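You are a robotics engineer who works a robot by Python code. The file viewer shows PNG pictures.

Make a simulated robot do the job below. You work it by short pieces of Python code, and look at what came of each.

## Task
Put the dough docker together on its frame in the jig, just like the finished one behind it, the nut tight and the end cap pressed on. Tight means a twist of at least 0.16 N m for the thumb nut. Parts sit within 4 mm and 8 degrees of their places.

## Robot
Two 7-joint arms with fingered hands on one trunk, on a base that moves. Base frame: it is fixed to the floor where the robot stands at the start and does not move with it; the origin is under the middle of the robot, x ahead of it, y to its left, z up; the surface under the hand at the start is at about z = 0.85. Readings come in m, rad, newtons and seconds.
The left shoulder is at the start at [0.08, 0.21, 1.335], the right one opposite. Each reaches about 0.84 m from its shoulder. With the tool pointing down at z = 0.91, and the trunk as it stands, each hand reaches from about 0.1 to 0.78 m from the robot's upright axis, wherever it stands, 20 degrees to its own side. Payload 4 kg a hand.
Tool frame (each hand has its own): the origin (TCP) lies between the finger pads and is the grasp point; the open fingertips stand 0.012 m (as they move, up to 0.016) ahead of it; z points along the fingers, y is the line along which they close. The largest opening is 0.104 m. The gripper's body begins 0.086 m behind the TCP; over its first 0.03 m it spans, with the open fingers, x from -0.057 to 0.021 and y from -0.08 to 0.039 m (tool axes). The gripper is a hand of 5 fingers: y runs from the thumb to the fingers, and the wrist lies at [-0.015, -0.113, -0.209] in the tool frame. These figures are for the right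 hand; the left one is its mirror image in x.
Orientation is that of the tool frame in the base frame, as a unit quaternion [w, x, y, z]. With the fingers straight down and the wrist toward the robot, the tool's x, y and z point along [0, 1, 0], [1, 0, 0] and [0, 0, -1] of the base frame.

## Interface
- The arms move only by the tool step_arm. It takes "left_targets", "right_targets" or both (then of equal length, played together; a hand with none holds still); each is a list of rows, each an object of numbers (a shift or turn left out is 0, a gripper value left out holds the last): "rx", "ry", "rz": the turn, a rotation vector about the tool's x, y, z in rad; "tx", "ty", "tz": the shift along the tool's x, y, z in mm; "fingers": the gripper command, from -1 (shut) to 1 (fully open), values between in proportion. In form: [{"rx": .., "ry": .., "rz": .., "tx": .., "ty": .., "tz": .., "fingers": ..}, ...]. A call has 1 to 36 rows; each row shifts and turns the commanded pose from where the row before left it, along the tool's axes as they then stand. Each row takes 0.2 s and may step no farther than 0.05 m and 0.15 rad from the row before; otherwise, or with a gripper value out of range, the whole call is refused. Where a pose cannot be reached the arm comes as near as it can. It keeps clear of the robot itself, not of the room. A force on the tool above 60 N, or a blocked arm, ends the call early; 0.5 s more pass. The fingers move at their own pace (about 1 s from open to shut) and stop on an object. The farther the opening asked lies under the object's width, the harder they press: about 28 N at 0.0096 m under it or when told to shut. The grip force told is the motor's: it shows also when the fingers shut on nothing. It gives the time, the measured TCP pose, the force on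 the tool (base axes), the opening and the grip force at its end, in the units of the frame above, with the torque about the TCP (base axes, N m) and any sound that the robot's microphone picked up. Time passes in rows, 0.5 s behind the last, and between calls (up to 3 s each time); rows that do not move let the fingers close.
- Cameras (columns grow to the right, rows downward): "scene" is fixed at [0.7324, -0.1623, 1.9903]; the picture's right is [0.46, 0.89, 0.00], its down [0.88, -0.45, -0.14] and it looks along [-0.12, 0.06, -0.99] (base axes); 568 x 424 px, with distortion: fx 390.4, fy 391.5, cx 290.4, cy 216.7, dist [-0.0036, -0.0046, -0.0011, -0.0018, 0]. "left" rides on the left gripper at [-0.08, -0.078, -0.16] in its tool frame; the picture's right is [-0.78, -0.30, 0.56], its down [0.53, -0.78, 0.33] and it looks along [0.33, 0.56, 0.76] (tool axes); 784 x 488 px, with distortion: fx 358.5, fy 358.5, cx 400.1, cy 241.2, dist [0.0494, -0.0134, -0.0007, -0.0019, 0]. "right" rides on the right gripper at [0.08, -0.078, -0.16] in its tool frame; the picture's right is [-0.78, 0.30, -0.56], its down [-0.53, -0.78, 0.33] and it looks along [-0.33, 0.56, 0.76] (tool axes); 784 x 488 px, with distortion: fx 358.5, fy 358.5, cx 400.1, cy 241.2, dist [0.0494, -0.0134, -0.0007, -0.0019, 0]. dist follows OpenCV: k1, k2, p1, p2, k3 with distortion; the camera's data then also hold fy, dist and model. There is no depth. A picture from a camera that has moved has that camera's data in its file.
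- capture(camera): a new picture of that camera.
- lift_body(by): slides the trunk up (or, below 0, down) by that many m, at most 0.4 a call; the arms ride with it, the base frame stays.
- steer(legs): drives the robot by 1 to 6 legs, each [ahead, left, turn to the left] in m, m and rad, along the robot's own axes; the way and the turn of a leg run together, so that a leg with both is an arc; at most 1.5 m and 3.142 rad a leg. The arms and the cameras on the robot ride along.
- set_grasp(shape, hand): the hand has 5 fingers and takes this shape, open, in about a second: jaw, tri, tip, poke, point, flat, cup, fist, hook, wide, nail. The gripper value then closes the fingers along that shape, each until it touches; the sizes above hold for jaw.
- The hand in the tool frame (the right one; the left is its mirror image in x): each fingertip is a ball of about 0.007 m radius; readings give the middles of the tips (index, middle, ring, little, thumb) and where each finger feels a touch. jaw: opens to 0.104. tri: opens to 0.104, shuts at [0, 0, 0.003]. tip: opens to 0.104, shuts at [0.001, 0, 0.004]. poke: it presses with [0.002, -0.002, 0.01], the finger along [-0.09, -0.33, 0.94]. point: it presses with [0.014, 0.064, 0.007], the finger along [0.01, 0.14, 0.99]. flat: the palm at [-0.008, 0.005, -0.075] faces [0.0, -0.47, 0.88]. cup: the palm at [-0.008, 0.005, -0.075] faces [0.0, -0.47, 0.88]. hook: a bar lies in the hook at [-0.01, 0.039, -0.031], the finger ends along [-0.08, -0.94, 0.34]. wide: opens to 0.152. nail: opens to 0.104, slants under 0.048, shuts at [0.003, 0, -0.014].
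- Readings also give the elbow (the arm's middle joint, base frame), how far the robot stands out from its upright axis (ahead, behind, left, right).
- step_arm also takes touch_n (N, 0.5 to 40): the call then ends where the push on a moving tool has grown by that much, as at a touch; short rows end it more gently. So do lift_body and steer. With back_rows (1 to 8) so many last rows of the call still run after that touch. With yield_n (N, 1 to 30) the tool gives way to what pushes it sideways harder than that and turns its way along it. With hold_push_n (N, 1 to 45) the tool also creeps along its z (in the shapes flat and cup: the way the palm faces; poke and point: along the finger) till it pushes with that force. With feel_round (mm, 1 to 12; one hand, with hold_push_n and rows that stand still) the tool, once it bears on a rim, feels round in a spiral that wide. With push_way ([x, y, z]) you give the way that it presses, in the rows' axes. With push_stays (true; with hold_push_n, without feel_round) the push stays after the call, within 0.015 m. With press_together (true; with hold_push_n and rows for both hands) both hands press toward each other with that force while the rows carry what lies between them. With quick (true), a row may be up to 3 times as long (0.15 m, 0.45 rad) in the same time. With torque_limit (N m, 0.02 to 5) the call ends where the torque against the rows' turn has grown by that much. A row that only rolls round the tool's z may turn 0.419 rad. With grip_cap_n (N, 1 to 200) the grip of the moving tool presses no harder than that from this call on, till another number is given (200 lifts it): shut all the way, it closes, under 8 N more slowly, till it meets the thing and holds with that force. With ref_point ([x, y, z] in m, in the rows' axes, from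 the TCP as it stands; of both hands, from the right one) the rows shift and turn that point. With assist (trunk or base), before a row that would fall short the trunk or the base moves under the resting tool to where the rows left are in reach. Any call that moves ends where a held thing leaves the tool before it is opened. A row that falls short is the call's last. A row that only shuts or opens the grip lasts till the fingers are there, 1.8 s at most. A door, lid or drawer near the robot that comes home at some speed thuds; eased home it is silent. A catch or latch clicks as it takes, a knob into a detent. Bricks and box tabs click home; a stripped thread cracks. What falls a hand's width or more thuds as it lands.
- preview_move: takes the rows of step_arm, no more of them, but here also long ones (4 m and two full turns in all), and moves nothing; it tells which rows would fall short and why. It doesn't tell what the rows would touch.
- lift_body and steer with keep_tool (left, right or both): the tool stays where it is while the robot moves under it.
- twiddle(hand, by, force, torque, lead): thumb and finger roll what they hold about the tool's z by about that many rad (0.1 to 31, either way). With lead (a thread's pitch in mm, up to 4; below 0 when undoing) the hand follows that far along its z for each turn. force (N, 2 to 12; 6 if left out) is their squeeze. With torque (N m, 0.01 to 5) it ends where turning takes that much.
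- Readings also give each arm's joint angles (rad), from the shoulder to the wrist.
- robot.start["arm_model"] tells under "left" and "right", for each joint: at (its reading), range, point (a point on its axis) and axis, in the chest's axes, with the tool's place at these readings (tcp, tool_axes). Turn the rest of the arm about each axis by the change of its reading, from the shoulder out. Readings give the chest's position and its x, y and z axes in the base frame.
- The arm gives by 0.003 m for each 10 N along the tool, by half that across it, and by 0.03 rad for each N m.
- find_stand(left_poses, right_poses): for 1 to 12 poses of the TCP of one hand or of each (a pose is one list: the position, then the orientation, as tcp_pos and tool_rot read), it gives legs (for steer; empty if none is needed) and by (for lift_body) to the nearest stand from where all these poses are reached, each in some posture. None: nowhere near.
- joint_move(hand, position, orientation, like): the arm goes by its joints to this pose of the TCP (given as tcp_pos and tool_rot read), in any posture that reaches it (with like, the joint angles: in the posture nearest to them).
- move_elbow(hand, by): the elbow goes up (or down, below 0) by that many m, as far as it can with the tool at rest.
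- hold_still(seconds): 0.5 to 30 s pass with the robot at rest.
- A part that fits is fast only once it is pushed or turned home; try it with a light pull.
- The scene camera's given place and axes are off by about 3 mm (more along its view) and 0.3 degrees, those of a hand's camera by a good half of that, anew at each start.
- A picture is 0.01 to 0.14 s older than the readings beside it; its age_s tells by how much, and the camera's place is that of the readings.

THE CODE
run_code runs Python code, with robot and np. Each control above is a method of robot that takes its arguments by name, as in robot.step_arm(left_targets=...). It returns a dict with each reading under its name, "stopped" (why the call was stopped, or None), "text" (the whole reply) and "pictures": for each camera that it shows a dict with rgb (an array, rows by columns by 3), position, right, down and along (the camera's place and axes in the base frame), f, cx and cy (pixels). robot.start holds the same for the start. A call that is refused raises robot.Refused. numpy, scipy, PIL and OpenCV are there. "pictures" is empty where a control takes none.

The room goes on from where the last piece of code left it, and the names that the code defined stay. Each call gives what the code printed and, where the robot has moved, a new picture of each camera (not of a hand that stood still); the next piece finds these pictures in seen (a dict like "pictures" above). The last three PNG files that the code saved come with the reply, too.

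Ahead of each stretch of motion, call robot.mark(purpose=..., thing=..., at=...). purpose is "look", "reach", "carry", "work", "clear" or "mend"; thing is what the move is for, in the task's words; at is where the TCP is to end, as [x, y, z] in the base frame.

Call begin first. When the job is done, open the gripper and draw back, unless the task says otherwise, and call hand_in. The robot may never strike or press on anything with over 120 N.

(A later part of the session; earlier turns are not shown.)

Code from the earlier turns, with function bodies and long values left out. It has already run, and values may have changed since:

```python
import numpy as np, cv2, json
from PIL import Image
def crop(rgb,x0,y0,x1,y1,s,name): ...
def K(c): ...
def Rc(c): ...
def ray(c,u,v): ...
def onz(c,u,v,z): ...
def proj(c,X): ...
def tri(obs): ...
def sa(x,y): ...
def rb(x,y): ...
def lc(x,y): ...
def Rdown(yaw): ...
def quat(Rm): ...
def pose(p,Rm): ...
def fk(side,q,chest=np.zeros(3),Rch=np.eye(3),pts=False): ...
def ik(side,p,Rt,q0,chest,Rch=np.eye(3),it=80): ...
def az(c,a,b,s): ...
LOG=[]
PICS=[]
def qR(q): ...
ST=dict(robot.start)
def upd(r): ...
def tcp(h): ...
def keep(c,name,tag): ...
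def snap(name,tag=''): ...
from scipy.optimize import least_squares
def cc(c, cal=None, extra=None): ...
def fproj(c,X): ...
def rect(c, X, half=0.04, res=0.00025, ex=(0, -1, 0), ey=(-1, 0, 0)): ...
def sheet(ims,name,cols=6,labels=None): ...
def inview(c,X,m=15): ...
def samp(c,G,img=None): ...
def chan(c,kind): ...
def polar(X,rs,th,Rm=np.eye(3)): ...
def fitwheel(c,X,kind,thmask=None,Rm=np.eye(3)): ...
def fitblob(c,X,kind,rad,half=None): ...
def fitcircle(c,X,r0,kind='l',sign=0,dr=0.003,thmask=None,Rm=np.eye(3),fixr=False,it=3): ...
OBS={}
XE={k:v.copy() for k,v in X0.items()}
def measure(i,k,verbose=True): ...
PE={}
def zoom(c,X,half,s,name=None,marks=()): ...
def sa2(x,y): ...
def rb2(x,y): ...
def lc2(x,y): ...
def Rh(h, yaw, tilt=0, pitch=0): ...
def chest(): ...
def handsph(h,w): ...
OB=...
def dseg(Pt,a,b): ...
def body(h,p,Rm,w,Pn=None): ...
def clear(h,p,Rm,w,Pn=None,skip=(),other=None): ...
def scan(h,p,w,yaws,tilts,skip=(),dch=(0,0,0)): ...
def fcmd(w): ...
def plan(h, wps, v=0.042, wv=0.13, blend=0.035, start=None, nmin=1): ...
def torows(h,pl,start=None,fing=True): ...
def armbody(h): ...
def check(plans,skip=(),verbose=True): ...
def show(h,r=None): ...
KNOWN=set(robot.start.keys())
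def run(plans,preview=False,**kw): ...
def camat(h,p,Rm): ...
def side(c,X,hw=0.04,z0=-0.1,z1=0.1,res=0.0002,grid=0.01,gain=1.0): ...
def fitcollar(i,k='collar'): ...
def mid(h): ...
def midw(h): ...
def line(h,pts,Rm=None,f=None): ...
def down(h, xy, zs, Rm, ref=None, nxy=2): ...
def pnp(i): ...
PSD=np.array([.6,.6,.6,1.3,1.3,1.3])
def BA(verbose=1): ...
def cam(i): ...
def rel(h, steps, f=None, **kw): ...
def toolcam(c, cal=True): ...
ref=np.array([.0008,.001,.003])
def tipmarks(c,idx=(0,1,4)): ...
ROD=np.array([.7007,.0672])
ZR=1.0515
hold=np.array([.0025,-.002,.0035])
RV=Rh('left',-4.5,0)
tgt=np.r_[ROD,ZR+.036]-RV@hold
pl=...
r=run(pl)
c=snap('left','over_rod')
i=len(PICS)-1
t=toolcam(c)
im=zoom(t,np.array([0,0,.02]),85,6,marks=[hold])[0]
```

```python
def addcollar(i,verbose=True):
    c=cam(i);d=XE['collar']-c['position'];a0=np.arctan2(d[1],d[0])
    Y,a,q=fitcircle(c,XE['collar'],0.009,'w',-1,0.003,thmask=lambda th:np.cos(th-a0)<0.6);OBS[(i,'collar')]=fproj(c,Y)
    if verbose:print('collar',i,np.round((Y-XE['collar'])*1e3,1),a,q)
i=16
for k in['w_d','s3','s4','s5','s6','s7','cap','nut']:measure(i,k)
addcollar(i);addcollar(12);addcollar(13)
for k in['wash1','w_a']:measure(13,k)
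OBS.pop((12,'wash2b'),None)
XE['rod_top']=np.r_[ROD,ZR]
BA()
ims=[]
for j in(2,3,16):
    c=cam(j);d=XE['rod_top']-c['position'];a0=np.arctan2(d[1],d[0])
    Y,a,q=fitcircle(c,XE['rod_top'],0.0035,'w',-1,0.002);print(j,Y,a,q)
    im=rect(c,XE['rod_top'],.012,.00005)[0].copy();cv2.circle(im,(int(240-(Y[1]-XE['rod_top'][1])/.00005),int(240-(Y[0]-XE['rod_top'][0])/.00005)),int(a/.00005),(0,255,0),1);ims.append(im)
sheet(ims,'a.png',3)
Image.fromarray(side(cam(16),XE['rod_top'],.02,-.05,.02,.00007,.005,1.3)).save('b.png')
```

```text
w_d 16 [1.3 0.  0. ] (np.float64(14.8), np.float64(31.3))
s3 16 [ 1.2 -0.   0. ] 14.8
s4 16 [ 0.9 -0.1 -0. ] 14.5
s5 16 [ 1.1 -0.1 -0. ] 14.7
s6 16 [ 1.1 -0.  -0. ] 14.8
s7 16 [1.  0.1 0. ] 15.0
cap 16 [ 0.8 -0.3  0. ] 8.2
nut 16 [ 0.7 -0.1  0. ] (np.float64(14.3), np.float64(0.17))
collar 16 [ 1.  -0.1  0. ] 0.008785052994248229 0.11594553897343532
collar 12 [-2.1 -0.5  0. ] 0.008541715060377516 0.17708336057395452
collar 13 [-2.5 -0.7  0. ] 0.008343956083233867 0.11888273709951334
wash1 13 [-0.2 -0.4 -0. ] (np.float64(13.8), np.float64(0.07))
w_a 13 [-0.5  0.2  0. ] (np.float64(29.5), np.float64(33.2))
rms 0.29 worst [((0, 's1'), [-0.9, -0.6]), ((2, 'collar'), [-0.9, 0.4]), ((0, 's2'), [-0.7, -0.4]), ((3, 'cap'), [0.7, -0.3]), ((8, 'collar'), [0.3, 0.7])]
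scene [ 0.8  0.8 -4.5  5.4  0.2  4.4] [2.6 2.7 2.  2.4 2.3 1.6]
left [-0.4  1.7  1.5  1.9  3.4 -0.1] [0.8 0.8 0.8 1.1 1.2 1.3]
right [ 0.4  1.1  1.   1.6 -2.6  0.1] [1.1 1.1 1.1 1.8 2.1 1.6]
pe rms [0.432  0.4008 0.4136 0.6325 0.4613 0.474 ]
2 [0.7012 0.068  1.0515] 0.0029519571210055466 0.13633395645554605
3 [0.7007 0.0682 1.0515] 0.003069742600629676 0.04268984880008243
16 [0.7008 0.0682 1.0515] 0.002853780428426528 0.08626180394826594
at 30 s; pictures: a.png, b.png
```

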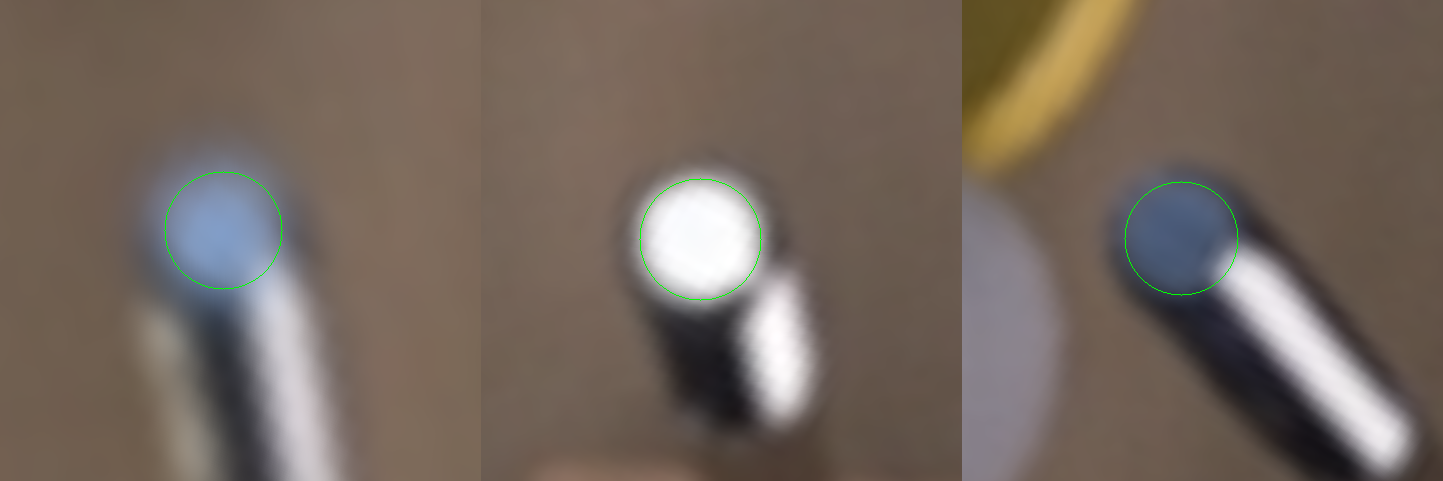

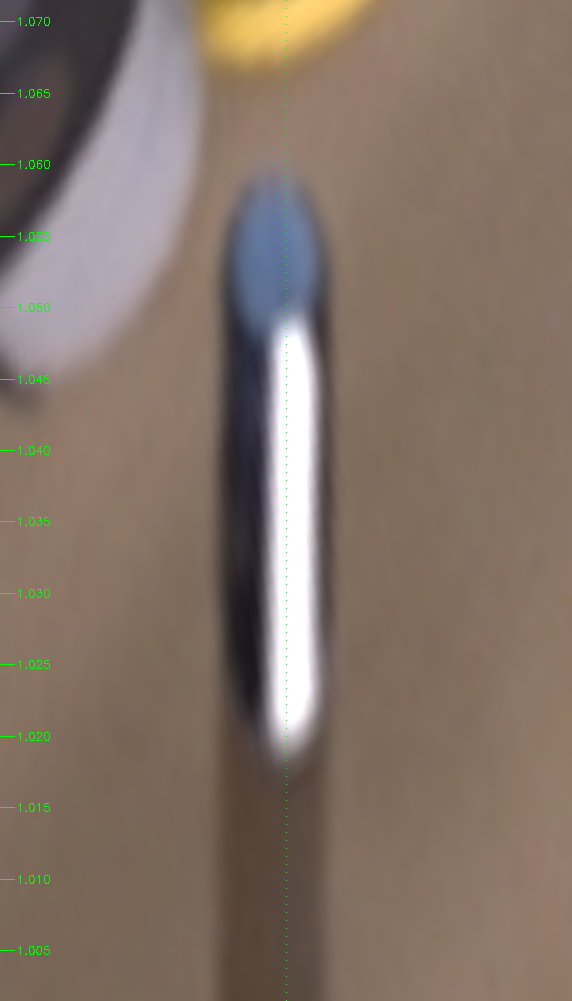

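```python
def addrod(j,verbose=True):
    c=cam(j);Y,a,q=fitcircle(c,XE['rod_top'],0.0032,'w',-1,0.002);OBS[(j,'rod_top')]=fproj(c,Y)
    if verbose:print('rod',j,np.round((Y-XE['rod_top'])*1e3,1),round(a*1e3,2),round(q,2))
XE['rod_top']=np.array([.7008,.0682,1.0515])
for j in(2,3,16):addrod(j)
for j in(14,):
    for k in['wash1','w_a','cap']:measure(j,k)
    addcollar(j)
OBS.pop((14,'cap'));OBS.pop((11,'wash2b'),None)
BA();print(XE['rod_top'],XE['collar'],XE['wash1'])
c=cam(14);Y,a,q=fitcircle(c,np.r_[.4845,.040,XE['wash1'][2]],.0044,'l',1,.002);print(Y,a,q,'below camera',c['position'][2]-Y[2],Y-c['position'])
hz=c['position'][2]-Y[2]
def holefit(i,guess_tool,hz,r=.0044):
    c=cam(i);P_=PICS[i];t=toolcam(P_)
    X=c['position']+P_['Rt']@(np.array(guess_tool)-t['position']);X[2]=c['position'][2]-hz
    return X
X=holefit(16,hold,hz);c=cam(16)
im=np.clip(rect(c,X,.018,.00004)[0]*1.5,0,255).astype(np.uint8).copy()
def circ(im,X,Y,r,half,res,col=(0,255,0)):
    n=half/res;cv2.circle(im,(int(round((n-(Y[1]-X[1])/res)*16)),int(round((n-(Y[0]-X[0])/res)*16))),int(r/res*16),col,1,cv2.LINE_AA,4)
d=X-c['position'];a0=np.arctan2(d[1],d[0])
Y1,a1,q1=fitcircle(c,X,.0044,'y',1,.002,thmask=lambda th:np.cos(th-a0)<0.1,fixr=True);print(Y1,a1,q1)
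Y2,a2,q2=fitcircle(c,X,.014,'y',-1,.002,thmask=lambda th:np.cos(th-a0)>0.0,fixr=True);print(Y2,a2,q2)
circ(im,X,Y1,a1,.018,.00004);circ(im,X,Y1,.014,.018,.00004);circ(im,X,Y2,a2,.018,.00004,(255,0,0));Image.fromarray(im).save('a.png')
print('need',(XE['rod_top']-Y1)*1e3)
```

```text
rod 2 [ 0.4 -0.2  0. ] 2.95 0.1
rod 3 [-0.1  0.   0. ] 3.06 0.01
rod 16 [-0.  0.  0.] 2.85 0.08
wash1 14 [ 0.4 -0.4 -0. ] (np.float64(14.0), np.float64(0.07))
w_a 14 [ 0.7 -0.8  0. ] (np.float64(29.5), np.float64(35.4))
cap 14 [2.2 0.2 0. ] 12.0
collar 14 [2.4 0.6 0. ] 0.00852462915656956 0.18977399413570661
rms 0.28 worst [((2, 'collar'), [-1.0, 0.4]), ((0, 's1'), [-0.9, -0.6]), ((0, 's2'), [-0.7, -0.4]), ((8, 'collar'), [0.2, 0.7]), ((3, 'cap'), [0.7, -0.2])]
scene [ 0.7  0.8 -4.   5.5  0.4  4.4] [2.6 2.7 2.  2.4 2.3 1.6]
left [-0.2  1.5  1.7  1.9  3.2 -0.1] [0.8 0.8 0.7 1.  1.2 1.2]
right [ 0.5  1.2  1.2  1.6 -2.7  0.3] [1.1 1.1 1.1 1.8 2.1 1.6]
pe rms [0.4149 0.407  0.4237 0.6247 0.5299 0.4905]
[0.7006 0.0678 1.052 ] [0.7009 0.0688 0.887 ] [ 0.4771 -0.0342  0.859 ]
[0.4831 0.0427 0.859 ] 0.004276033605475649 0.0770252899638886 below camera 0.16236409788747952 [ 0.0832  0.0767 -0.1624]
[0.6998 0.07   1.0912] 0.0044 0.08610630650310958
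[0.6988 0.0697 1.0912] 0.014 0.19152008168169948
need [  0.8351  -2.2446 -39.2768]
at 30 s; pictures: a.png
```

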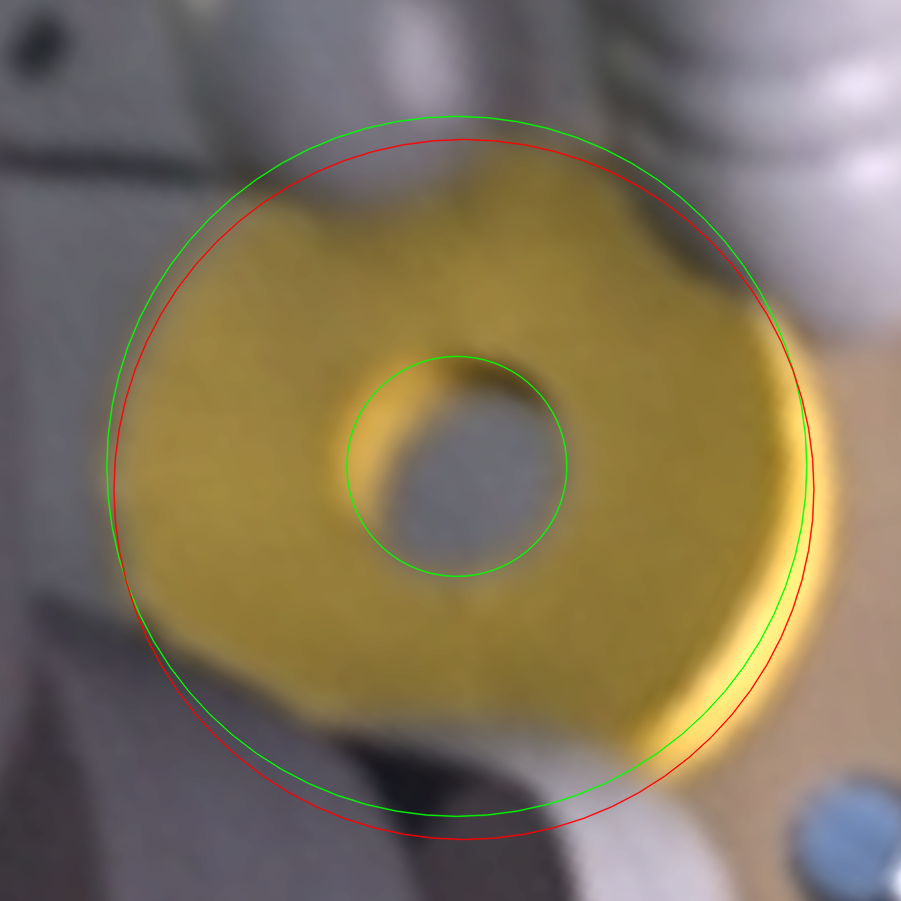

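```python
FEAT=['w_a','w_b','w_c','w_d','r_a','r_b','r_c','r_d','s1','s2','s3','s4','s5','s6','s7','nut','wash1','cap']
def locate(i,keys,collar=True,rod=False,verbose=True):
    # camera pose of picture i from the mapped parts, with the reading as a prior
    for k in keys:
        if inview(PICS[i],XE[k],22):measure(i,k,False)
    if collar:addcollar(i,False)
    if rod:addrod(i,False)
    ks=[k for (j,k) in OBS if j==i]
    f=lambda e:np.concatenate([(fproj(cc(PICS[i],extra=e*1e-3),np.array([XE[k] for k in ks]))-np.array([OBS[(i,k)] for k in ks])).ravel()/.2,e/PSD])
    o=least_squares(f,np.zeros(6),loss='soft_l1');PE[i]=o.x*1e-3;res=o.fun[:-6].reshape(-1,2)*.2
    for k,e in zip(ks,res):
        if np.abs(e).max()>.7:del OBS[(i,k)]
    if verbose:print('pic',i,'pe',o.x.round(1),{k:float(np.abs(e).max().round(2)) for k,e in zip(ks,res)})
r=rel('left',[(.5,-1.2,-8),(.4,-1.0,-13),(0,0,-8),(0,0,-3.3)])
c=snap('left','near_rod');i=len(PICS)-1
locate(i,['w_d','s3','s4','s5','s6','s7','nut'])
X=holefit(i,hold,hz);c=cam(i);d=X-c['position'];a0=np.arctan2(d[1],d[0])
Y1,a1,q1=fitcircle(c,X,.0044,'y',1,.002,thmask=lambda th:np.cos(th-a0)<0.1,fixr=True);print(Y1,a1,q1,'need',(XE['rod_top']-Y1)*1e3)
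th=np.linspace(0,6.28,40);ring=lambda X,r:np.array(X)+r*np.c_[np.cos(th),np.sin(th),0*th]
im=zoom(c,X,50,10,marks=[ring(Y1,.0044),ring(XE['rod_top'],.003),XE['rod_top']+np.outer(np.arange(0,.06,.002),[0,0,-1])])[0];Image.fromarray(np.clip(im*1.3,0,255).astype(np.uint8)).save('a.png')
```

```text
left t 30.7 p [0.7031 0.0655 1.0602] F [-1.0, 0.4, 1.4] T [0.02, -0.01, 0.02] w 0.0171 g 5.8 tips [-0.0091  0.0113  0.0045] [-0.0003 -0.0203  0.003 ] elbow [0.3955, 0.1419, 1.0468] stop None
    {'left_touch': [[-0.0064, 0.0075, 0.0038], [0.0075, 0.0105, 0.0035], None, None, [0.0007, -0.0145, 0.0028]]}
pic 17 pe [-0.   0.4 -1.   0.3 -1.1  0.3] {'w_d': 0.01, 's3': 0.03, 's4': 0.02, 's5': 0.09, 's6': 0.06, 's7': 2.23, 'nut': 0.15, 'collar': 0.2}
[0.7002 0.0682 1.0578] 0.0044 0.10101440000347744 need [ 0.3523 -0.414  -5.7848]
at 31 s; pictures: scene, left, a.png
```

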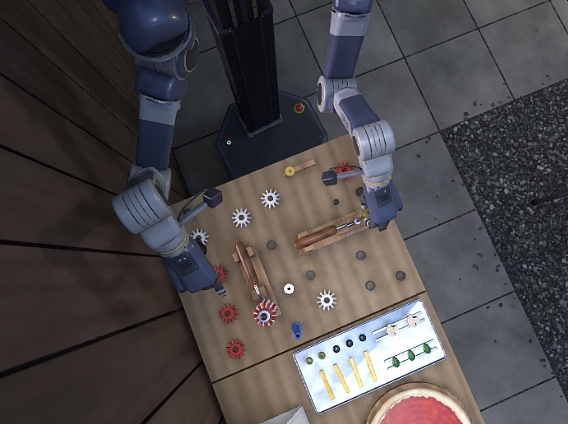

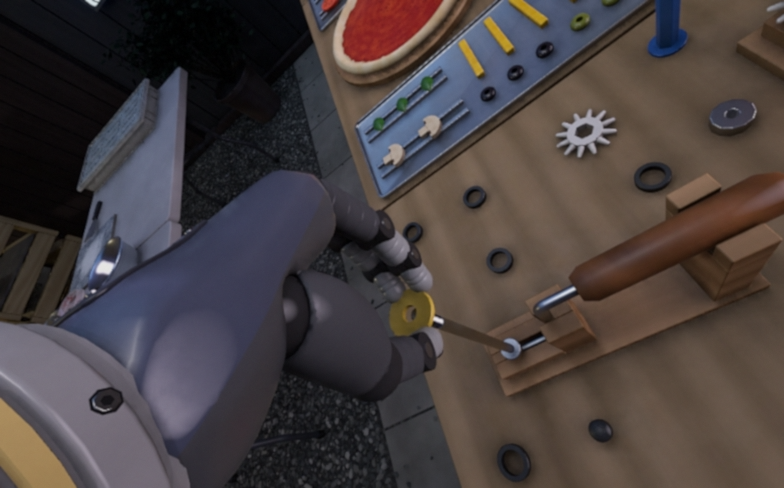

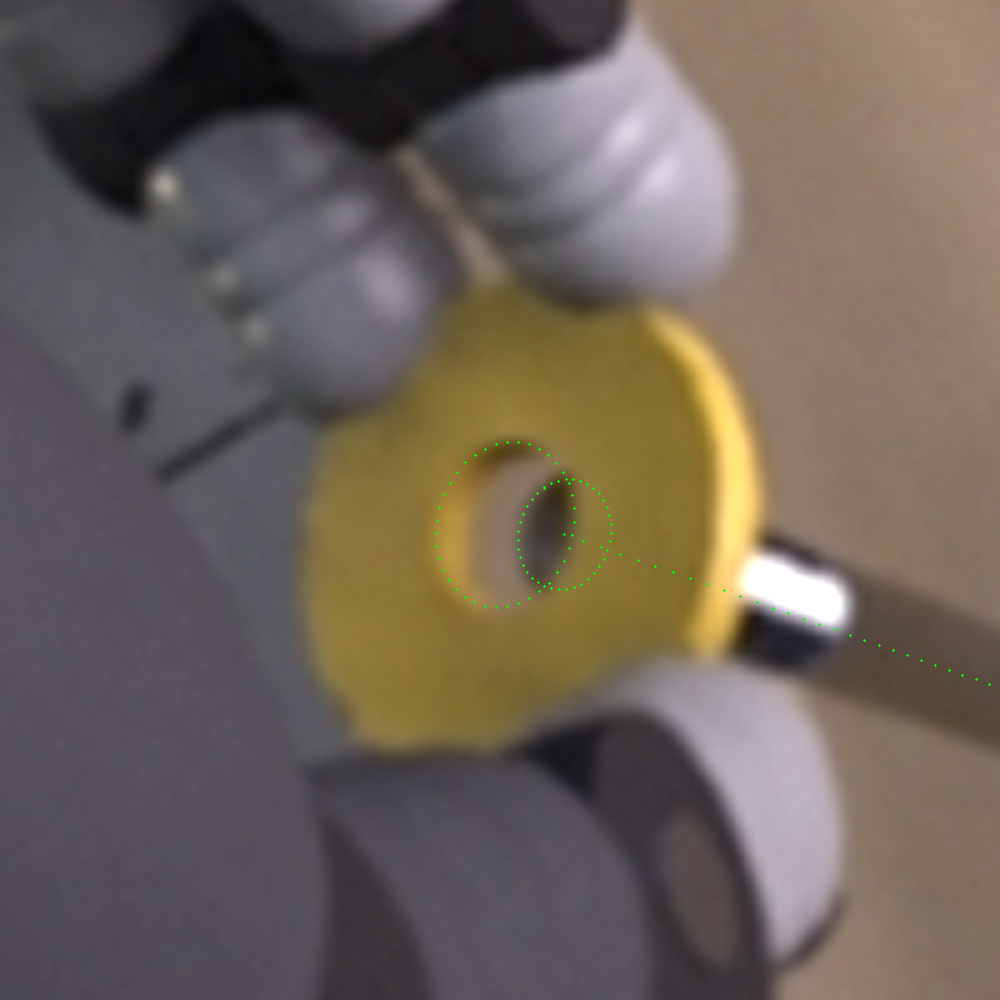

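```python
r=rel('left',[(.35,-.4,-1.5),(0,0,-1.5),(0,0,-1.5),(0,0,-1.5),(0,0,-2),(0,0,-3)]+[(0,0,-5)]*10,touch_n=2)
c=snap('left','on_rod');i=len(PICS)-1
t=toolcam(c);im=zoom(t,np.array([0,0,-.01]),100,5)[0];Image.fromarray(np.clip(im*1.4,0,255).astype(np.uint8)).save('a.png')
```

```text
left t 33.6 p [0.7032 0.0645 1.0315] F [0.3, -0.4, 0.2] T [-0.02, 0.01, 0.02] w 0.0171 g 5.9 tips [-0.0091  0.0113  0.0045] [ 0.     -0.0198  0.0026] elbow [0.3776, 0.1538, 1.0369] stop stopped in row 12 (left hand): the force on the tool changed by as much as was asked; the commanded pose now lies on the row's line, as far along as the tool got
    {'left_touch': [[-0.0063, 0.0076, 0.0041], [0.0075, 0.0109, 0.0042], None, None, [0.0013, -0.0136, 0.0025]]}
at 34 s; pictures: scene, left, a.png
```

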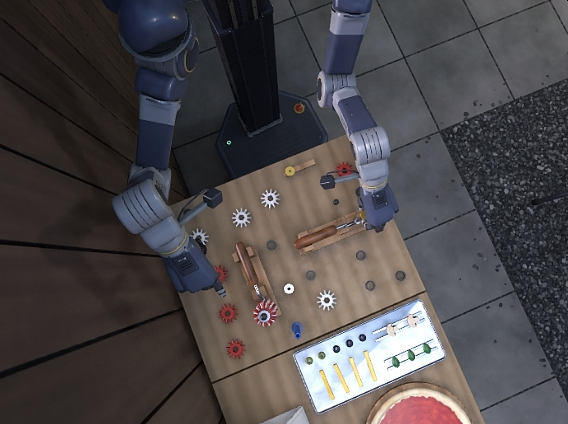

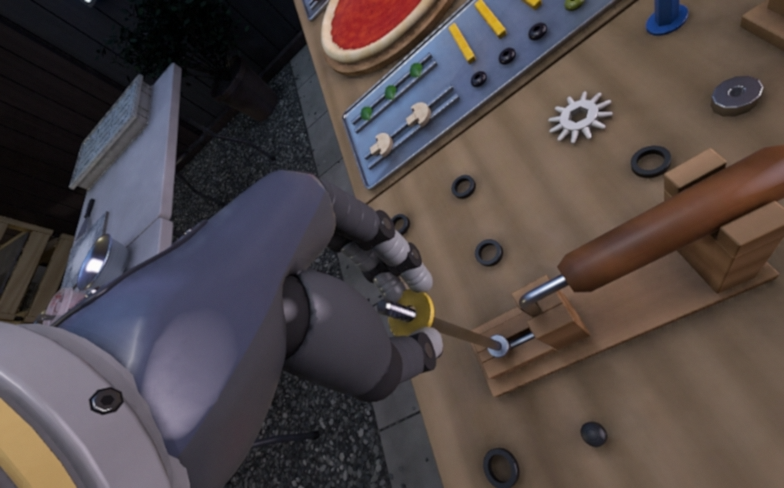

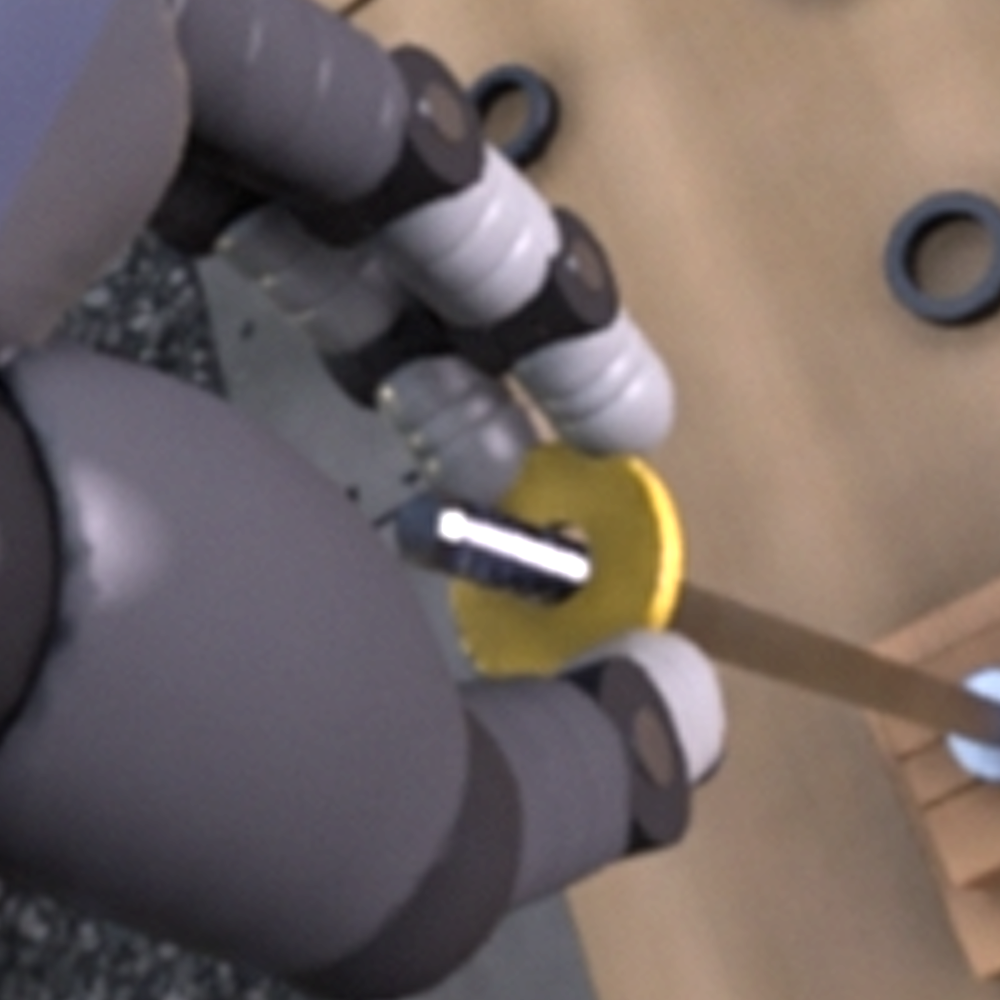

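```python
locate(i,['w_d','s3','s4','s5','s6','nut'])
c=cam(i);c17=cam(17)
off17=np.array([0.7002,0.0682,1.0578])-c17['position'];Rrel=Rc(c).T@Rc(c17)
print('washer now',c['position']+Rrel@off17,'rod',XE['rod_top'],XE['collar'])
Y,a,q=fitcircle(c,XE['rod_top'],0.0032,'w',-1,0.002);print(Y,a,q)
X=c['position']+Rrel@off17
im=zoom(c,X,50,10,marks=[ring(X,.0044),ring(X,.014),ring(XE['rod_top'],.003),XE['rod_top']+np.outer(np.arange(0,.09,.002),[0,0,-1])])[0];Image.fromarray(np.clip(im*1.3,0,255).astype(np.uint8)).save('a.png')
```

```text
pic 18 pe [ 0.2  0.3  0.2  0.9 -1.2 -0.4] {'w_d': 0.07, 's3': 0.12, 's5': 0.18, 's6': 0.09, 'nut': 0.11, 'collar': 0.14}
washer now [0.7008 0.0673 1.0275] rod [0.7006 0.0678 1.052 ] [0.7009 0.0688 0.887 ]
[0.7011 0.0653 1.052 ] 0.0037900815666663304 0.08197548874120711
at 34 s; pictures: a.png
```

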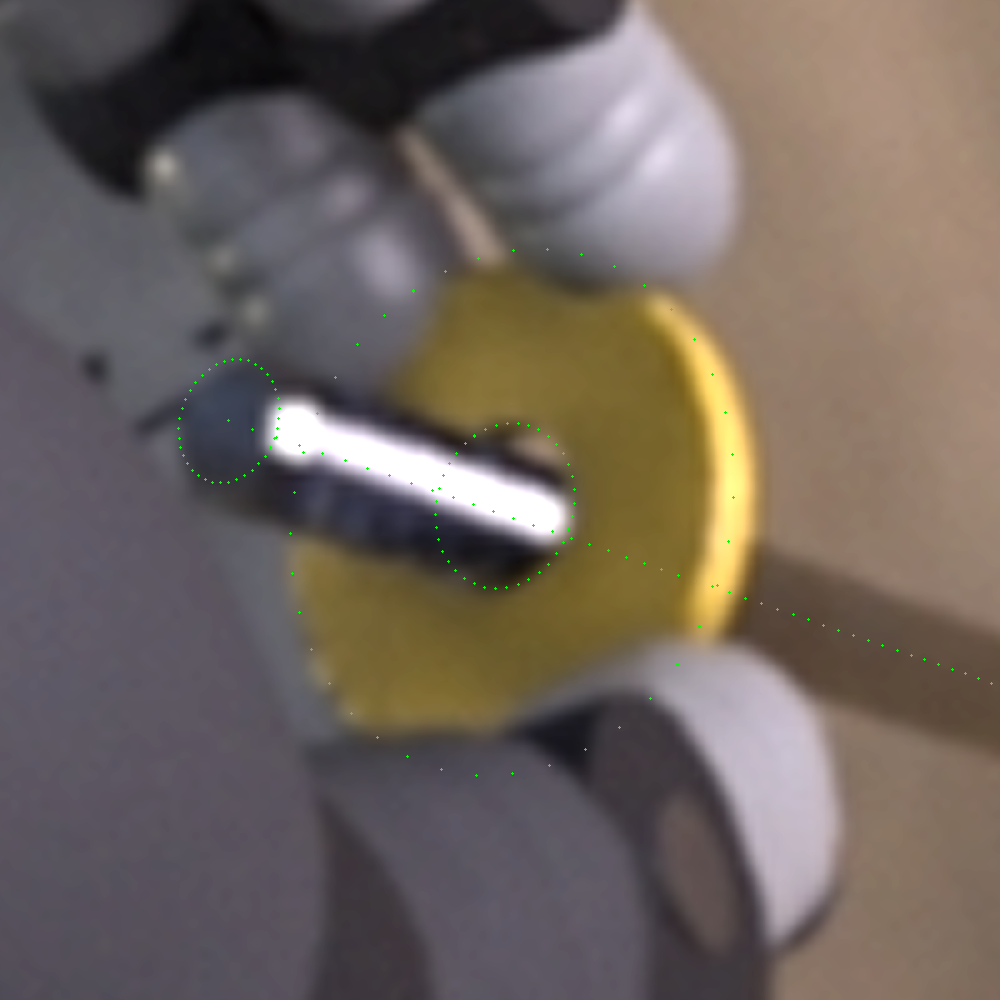

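```python
r=rel('left',[(-.5,.6,-4)]+[(-.05,.1,-5)]*6,touch_n=3)
c=snap('left','on_rod2')
robot.mark(purpose='clear',thing='first washer',at=[.70,.066,1.09])
r=rel('left',[(0,0,0,0,fcmd(.04))]);print(r['text'][-400:])
c=snap('left','released');i=len(PICS)-1
sheet([np.clip(zoom(toolcam(PICS[-2]),np.array([0,0,-.01]),100,4)[0]*1.4,0,255).astype(np.uint8),np.clip(zoom(cc(c),XE['collar'],50,8)[0]*1.3,0,255).astype(np.uint8)],'a.png',2)
```

```text
left t 35.4 p [0.7031 0.0666 0.997 ] F [0.4, 0.1, -0.4] T [-0.03, 0.01, 0.02] w 0.0167 g 6.4 tips [-0.0089  0.0135  0.0045] [-0.001  -0.0197  0.0029] elbow [0.3616, 0.1653, 1.0228] stop None
    {'left_touch': [[-0.0064, 0.0083, 0.0039], [0.007, 0.0107, 0.0041], None, None, [0.001, -0.014, 0.0028]]}
left t 36.9 p [0.7026 0.0664 0.9974] F [0.0, -0.5, -0.5] T [-0.01, 0.01, -0.05] w 0.0394 g 0.0 tips [-0.0091  0.0272  0.0039] [ 0.     -0.0294  0.0028] elbow [0.3572, 0.1635, 1.0234] stop None
    {'left_mean force': [0.18, 0.06, -0.07], 'right_mean force': [-0.16, -0.06, -0.14], 'heard': 'thud'}
41, 1.813, 0.688, -2.016, 0.105]
right_elbow: [0.417, -0.3617, 1.1248]
left joints allow a turn about the tool's z of: [2.793, -2.443]
trunk travel left (down, up): [-0.67, 0.17]
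robot x, y, heading: [0.1652, 0.0294, -0.003]
stands out: [0.597, 0.27, 0.298, 0.456]
chest position: [0.1725, 0.0271, 1.2947]
chest axes: [[1.0, -0.003, -0.0025], [0.003, 1.0, 0.0011], [0.0025, -0.0011, 1.0]]
heard: thud
at 37 s; pictures: scene, left, a.png
```

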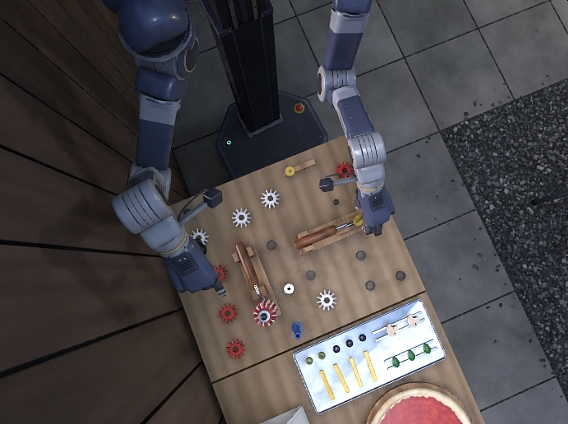

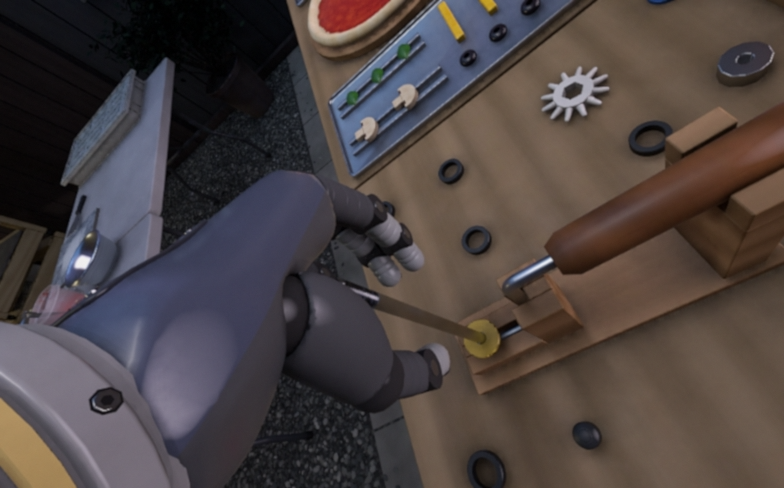

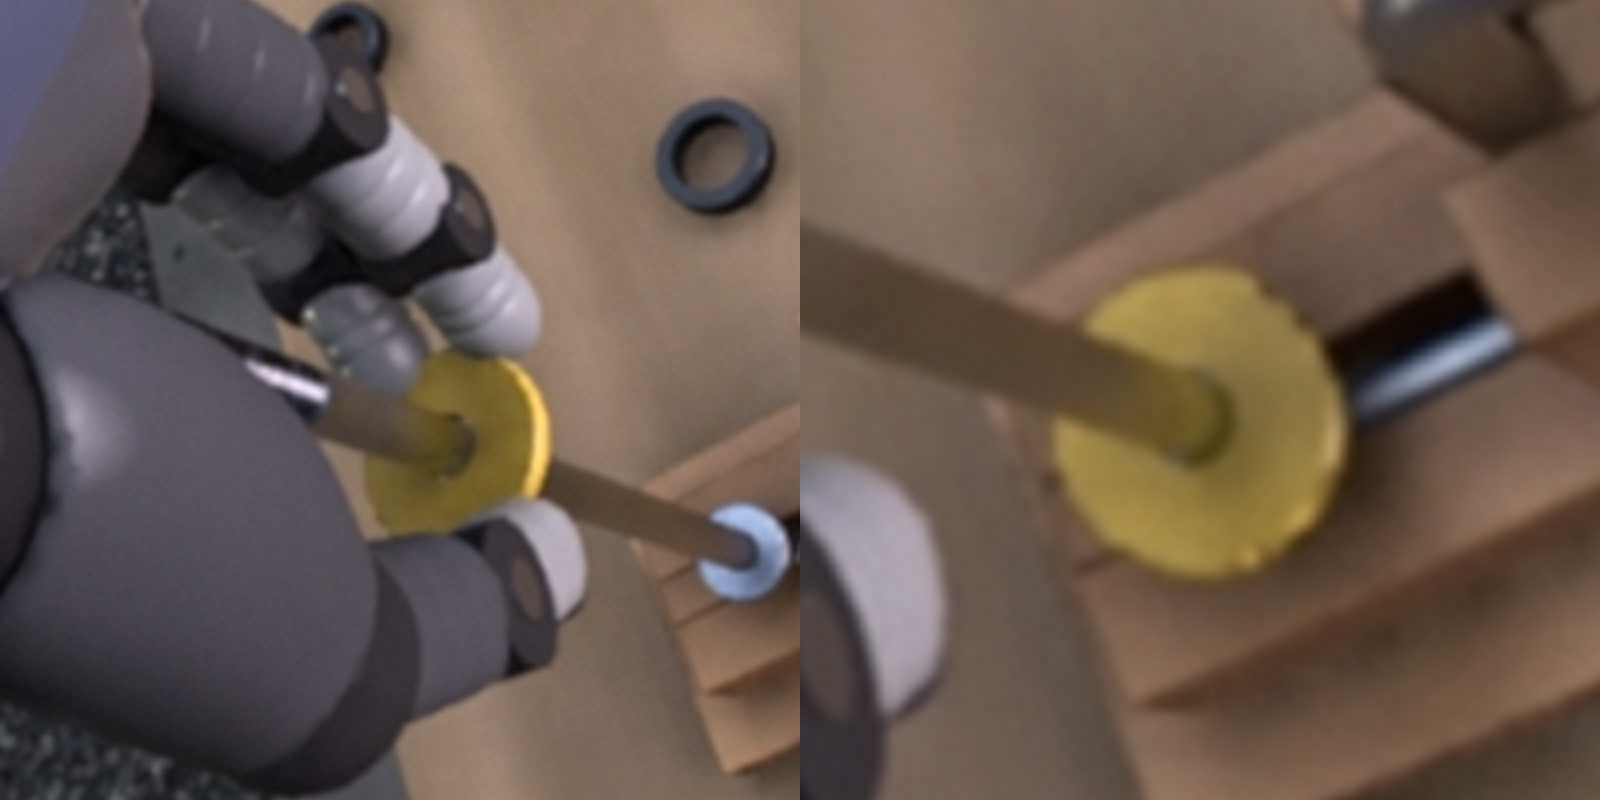

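```python
_hs_tip=handsph
def handsph(h,w):
    if SHAPE[h]!='tri':return _hs_tip(h,w)
    a=w/2;L=[]
    def seg(p,q,r1,r2,n=3):
        for t in np.linspace(0,1,n):L.append(list(np.array(p)*(1-t)+np.array(q)*t)+[r1*(1-t)+r2*t])
    L+=[[.008,a+.007,.004,.007],[0,-a-.007,.003,.007]]
    seg((.009,a*.85+.016,-.012),(.011,a*.45+.028,-.033),.008,.009);seg((.011,a*.45+.028,-.033),(.011,.028,-.075),.009,.013)
    seg((.002,-a*.85-.017,-.014),(.004,-a*.45-.033,-.045),.008,.012);seg((.004,-a*.45-.033,-.045),(.003,-.045,-.1),.013,.02,4)
    seg((-.008,a*.85+.016,-.012),(-.007,a*.45+.028,-.033),.008,.009);seg((-.007,a*.45+.028,-.033),(-.007,.028,-.075),.009,.013)
    for x,xt,dz in((-.026,-.025,-.005),(-.046,-.037,-.008)):
        seg((x,.027,-.075),(x*.6+xt*.4,.03,-.038+dz),.012,.01);seg((x*.6+xt*.4,.03,-.038+dz),(xt,.008,-.034+dz),.01,.009,2);L.append([xt,-.005,-.045+dz,.008])
    for x in(.004,-.018,-.04):seg((x,.015,-.088),(x,-.045,-.115),.018,.018,4)
    seg((-.015,-.054,-.129),(-.015,-.08,-.165),.035,.04)
    L+=[[-.035,-.113,-.209,.043],[.005,-.113,-.209,.043],[.085,-.086,-.171,.021],[.05,-.085,-.168,.01]]
    L=np.array(L)
    if h=='left':L[:,0]*=-1
    return L
SHAPE={'left':'tri','right':'tri'}
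ROD=np.array([.7005,.0682]);OB['rod']=(np.r_[ROD,.88],np.r_[ROD,1.05],.004)
for h,ks,ys in(('left',['w_a','r_a','s4','s7','s6','s5','s2','w_b'],range(-60,46,15)),('right',['w_a','w_b','w_c','w_d','r_b','r_c','r_d','s1','s2','s3','s5','s6'],range(-90,76,15))):
    for k in ks:
        print(k,end=' ');scan(h,np.r_[XE[k][:2],.862],0.075 if k[1]=='_' else 0.042,ys,(0,),('sleeve',))
SHAPE['right']='tip'
```

```text
w_a l t 0  -60:e1.5/26 -45:e1.5/26 -30:e1.5/26 -15:e1.4/26 0:e1.4/26 15:e1.2/26 30:e1.1/26 45:e0.9/26
r_a l t 0  -60:e1.8/26 -45:e1.9/26 -30:e1.9/26 -15:e1.9/26 0:e1.9/26 15:e1.9/26 30:e1.8/26 45:e1.7/26
s4 l t 0  -60:e1.5/26 -45:e1.6/26 -30:e1.7/26 -15:e1.7/26 0:e1.7/26 15:e1.7/26 30:e1.6/26 45:e1.5/26
s7 l t 0  -60:X37/26 -45:X18/26 -30:X3/26 -15:e0.2/26 0:e0.3/26 15:e0.2/18 30:X10/9(rod-fore) 45:X27/7(rod-fore)
s6 l t 0  -60:X34/26 -45:X17/26 -30:X5/19 -15:e0.1/2(rod-fore) 0:e0.1/0(rod-fore) 15:X10/10(rod-fore) 30:X25/24 45:X44/26
s5 l t 0  -60:e0.7/-1(rod-cam) -45:e0.8/-7(rod-cam) -30:e0.9/-16(rod-wrist) -15:e0.9/-24(rod-hand) 0:e0.9/-24(rod-hand) 15:e0.8/-5(rod-hand) 30:e0.7/14 45:e0.5/17
s2 l t 0  -60:e0.9/-2(handle-hand) -45:e0.9/3(handle-hand) -30:e0.9/3(handle-hand) -15:e0.9/2(handle-hand) 0:e0.8/-0(post-hand) 15:e0.6/0(post-hand) 30:e0.2/9(post-hand) 45:X17/0(mpost-hand)
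w_b l t 0  -60:e1.1/18 -45:e1.1/26 -30:e1.1/23 -15:e1.0/23 0:e0.9/23 15:e0.7/26 30:e0.4/26 45:X9/26
w_a r t 0  -90:e1.6/26 -75:e1.7/26 -60:e1.8/26 -45:e1.9/26 -30:e2.0/26 -15:e2.0/26 0:e2.0/26 15:e2.0/26 30:e2.0/26 45:e1.9/26 60:e1.9/26 75:e1.8/26
w_b r t 0  -90:e1.7/26 -75:e1.8/26 -60:e1.9/26 -45:e2.0/26 -30:e2.0/22 -15:e2.0/23 0:e2.0/23 15:e2.0/24 30:e1.9/16 45:e1.8/14 60:e1.7/18 75:e1.6/18
w_c r t 0  -90:e1.7/26 -75:e1.8/26 -60:e1.9/26 -45:e1.9/26 -30:e1.9/26 -15:e1.9/26 0:e1.8/26 15:e1.7/16 30:e1.6/-6(wall-wrist) 45:e1.5/-22(wall-wrist) 60:e1.4/-30(wall-wrist) 75:e1.3/-31(wall-wrist)
w_d r t 0  -90:X52/26 -75:X30/26 -60:X8/26 -45:e0.3/26 -30:e0.6/26 -15:e0.7/26 0:e0.7/26 15:e0.7/26 30:e0.5/26 45:e0.3/6(mcap-wrist) 60:X11/6(mcap-wrist) 75:X33/8(mcap-wrist)
r_b r t 0  -90:e1.3/5(mpost-hand) -75:e1.4/8(mpost-hand) -60:e1.5/12 -45:e1.6/20 -30:e1.6/26 -15:e1.5/26 0:e1.5/26 15:e1.4/26 30:e1.3/8(wall-wrist) 45:e1.1/-8(wall-wrist) 60:e1.0/-16(wall-wrist) 75:e0.8/-17(wall-wrist)
r_c r t 0  -90:e0.7/-11(mcap-wrist) -75:e0.8/-14(roller-cam) -60:e1.0/-22(roller-cam) -45:e1.1/1(roller-cam) -30:e1.1/26 -15:e1.1/26 0:e1.0/26 15:e0.9/17 30:e0.7/-6(wall-wrist) 45:e0.4/-22(wall-wrist) 60:X4/-30(wall-wrist) 75:X25/-31(wall-wrist)
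r_d r t 0  -90:X41/-13(mcap-wrist) -75:X21/-12(mcap-wrist) -60:X4/-12(mcap-wrist) -45:e0.3/5(mcap-wrist) -30:e0.4/-5(roller-cam) -15:e0.3/-8(roller-cam) 0:e0.1/12 15:X14/1(wall-wrist) 30:X34/-22(wall-wrist) 45:X55/-38(wall-wrist) 60:X77/-46(wall-wrist) 75:X98/-47(wall-wrist)
s1 r t 0  -90:e2.0/26 -75:e2.0/26 -60:e2.1/26 -45:e2.1/26 -30:e2.0/26 -15:e2.0/26 0:e1.9/26 15:e1.8/12 30:e1.8/-10(wall-wrist) 45:e1.7/-26(wall-wrist) 60:e1.6/-34(wall-wrist) 75:e1.5/-35(wall-wrist)
s2 r t 0  -90:e1.3/1(mpost-hand) -75:e1.4/2(mpost-hand) -60:e1.5/-7(mpost-hand) -45:e1.6/-16(mpost-hand) -30:e1.7/-16(mpost-hand) -15:e1.7/-9(mpost-hand) 0:e1.7/-6(mpost-hand) 15:e1.7/-5(mpost-hand) 30:e1.6/-6(mpost-hand) 45:e1.5/-6(mhandl-hand) 60:e1.4/-9(mhandl-hand) 75:e1.3/-12(mpost-hand)
s3 r t 0  -90:e0.3/11(post-hand) -75:e0.6/8(post-hand) -60:e0.8/4(post-hand) -45:e1.0/3(post-hand) -30:e1.1/0(post-hand) -15:e1.2/1(handle-hand) 0:e1.2/5(handle-hand) 15:e1.2/11(post-hand) 30:e1.1/20 45:e1.0/26 60:e0.8/15 75:e0.6/-8(mcap-wrist)
s5 r t 0  -90:X52/12 -75:X31/9(rod-fore) -60:X9/5(rod-fore) -45:e0.4/-15(rod-hand) -30:e0.6/-28(rod-hand) -15:e0.8/-21(rod-wrist) 0:e0.9/-8(rod-wrist) 15:e0.9/-9(rod-cam) 30:e0.9/-0(rod-cam) 45:e0.8/17 60:e0.6/26 75:e0.3/26
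s6 r t 0  -90:X103/22 -75:X82/14 -60:X61/8(rod-fore) -45:X40/5(rod-fore) -30:X21/10(rod-fore) -15:X6/23 0:e0.1/26 15:e0.2/26 30:X2/26 45:X15/26 60:X33/26 75:X53/26
at 37 s; pictures: none, as the robot has not moved
```

```python
SL=np.array([.8890,-.2212]);RS=Rh('right',8,15);pL,RL=tcp('left')
plL=plan('left',[(pL+[0,0,.10],RL,None),((.61,.08,1.10),RL,.06),((.52,.09,1.02),Rh('left',-10),.078)],blend=.025)
plR=plan('right',[((.80,-.23,1.15),Rh('right',5,8),.05),(np.r_[SL+[0,.002],1.10],RS,.036),(np.r_[SL,1.005],RS,None)])
pl={'left':plL,'right':plR};check(pl,skip=('rod',));check({'left':plL[3:]});run(pl,preview=True)
```

```text
clearance {'left': (np.float64(0.062), 'bend', 'tip', 0), 'right': (np.float64(0.017), 'sleeve', 'tip', 10)} ik 0.0002 rows 11
clearance {'left': (np.float64(0.035), 'rod', 'tip', 0)} ik 0.0 rows 6
every row is in reach
left fingertips at the last pose, as now bent (base frame): [[0.544, 0.075, 1.015], [0.548, 0.093, 1.015], [0.518, 0.114, 1.076], [0.519, 0.126, 1.082], [0.491, 0.094, 1.016]]
right fingertips at the last pose, as now bent (base frame): [[0.945, -0.211, 1.004], [0.888, -0.241, 1.049], [0.885, -0.259, 1.053], [0.886, -0.271, 1.056], [0.828, -0.227, 1.004]]
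at 37 s; pictures: scene
```

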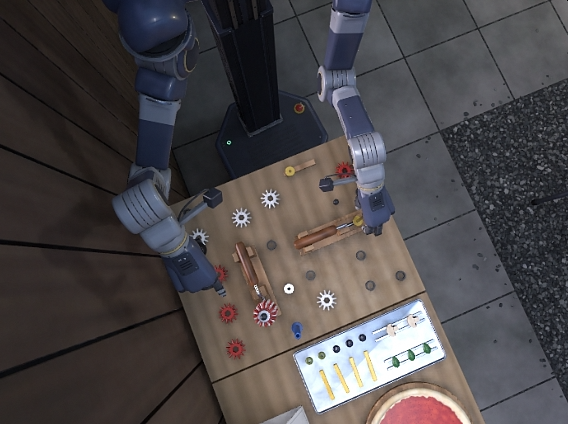

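```python
plL=plan('left',[(pL+[0,0,.115],RL,None),((.61,.08,1.11),RL,.06),((.52,.09,1.02),Rh('left',-10),.078)],blend=.025)
robot.mark(purpose='reach',thing='blue core sleeve',at=[SL[0],SL[1],.975])
r=run({'left':plL,'right':plR})
c=snap('right','pre_sleeve');i=len(PICS)-1;print(i)
t=toolcam(c);im=zoom(t,np.array([0,0,.03]),100,5,marks=tipmarks(t,(0,4)))[0];Image.fromarray(np.clip(im*1.3,0,255).astype(np.uint8)).save('a.png')
```

```text
left t 40.3 p [0.5212 0.0894 1.0159] F [-0.1, 0.8, 0.4] T [0.01, 0.01, 0.0] w 0.0803 g 0.1 tips [-0.0088  0.0451  0.0054] [ 0.0001 -0.0466  0.0028] elbow [0.2525, 0.2332, 0.9942] stop None
   off [ 1.2 -0.6 -4.1] mm [-0.07  0.09  0.18] deg
right t 40.3 p [ 0.8884 -0.2205  1.0053] F [0.7, -0.1, -0.8] T [-0.03, 0.0, 0.01] w 0.0361 g 0.1 tips [0.0009 0.0253 0.0042] [-0.0003 -0.026   0.0028] elbow [0.4892, -0.2929, 1.1462] stop None
   off [-0.6  0.7  0.3] mm [-0.11  0.15  0.12] deg
    {"left joints allow a turn about the tool's z of": [1.047, -0.524], "right joints allow a turn about the tool's z of": [1.396, -0.524]}
21
at 40 s; pictures: scene, right, left, a.png
```

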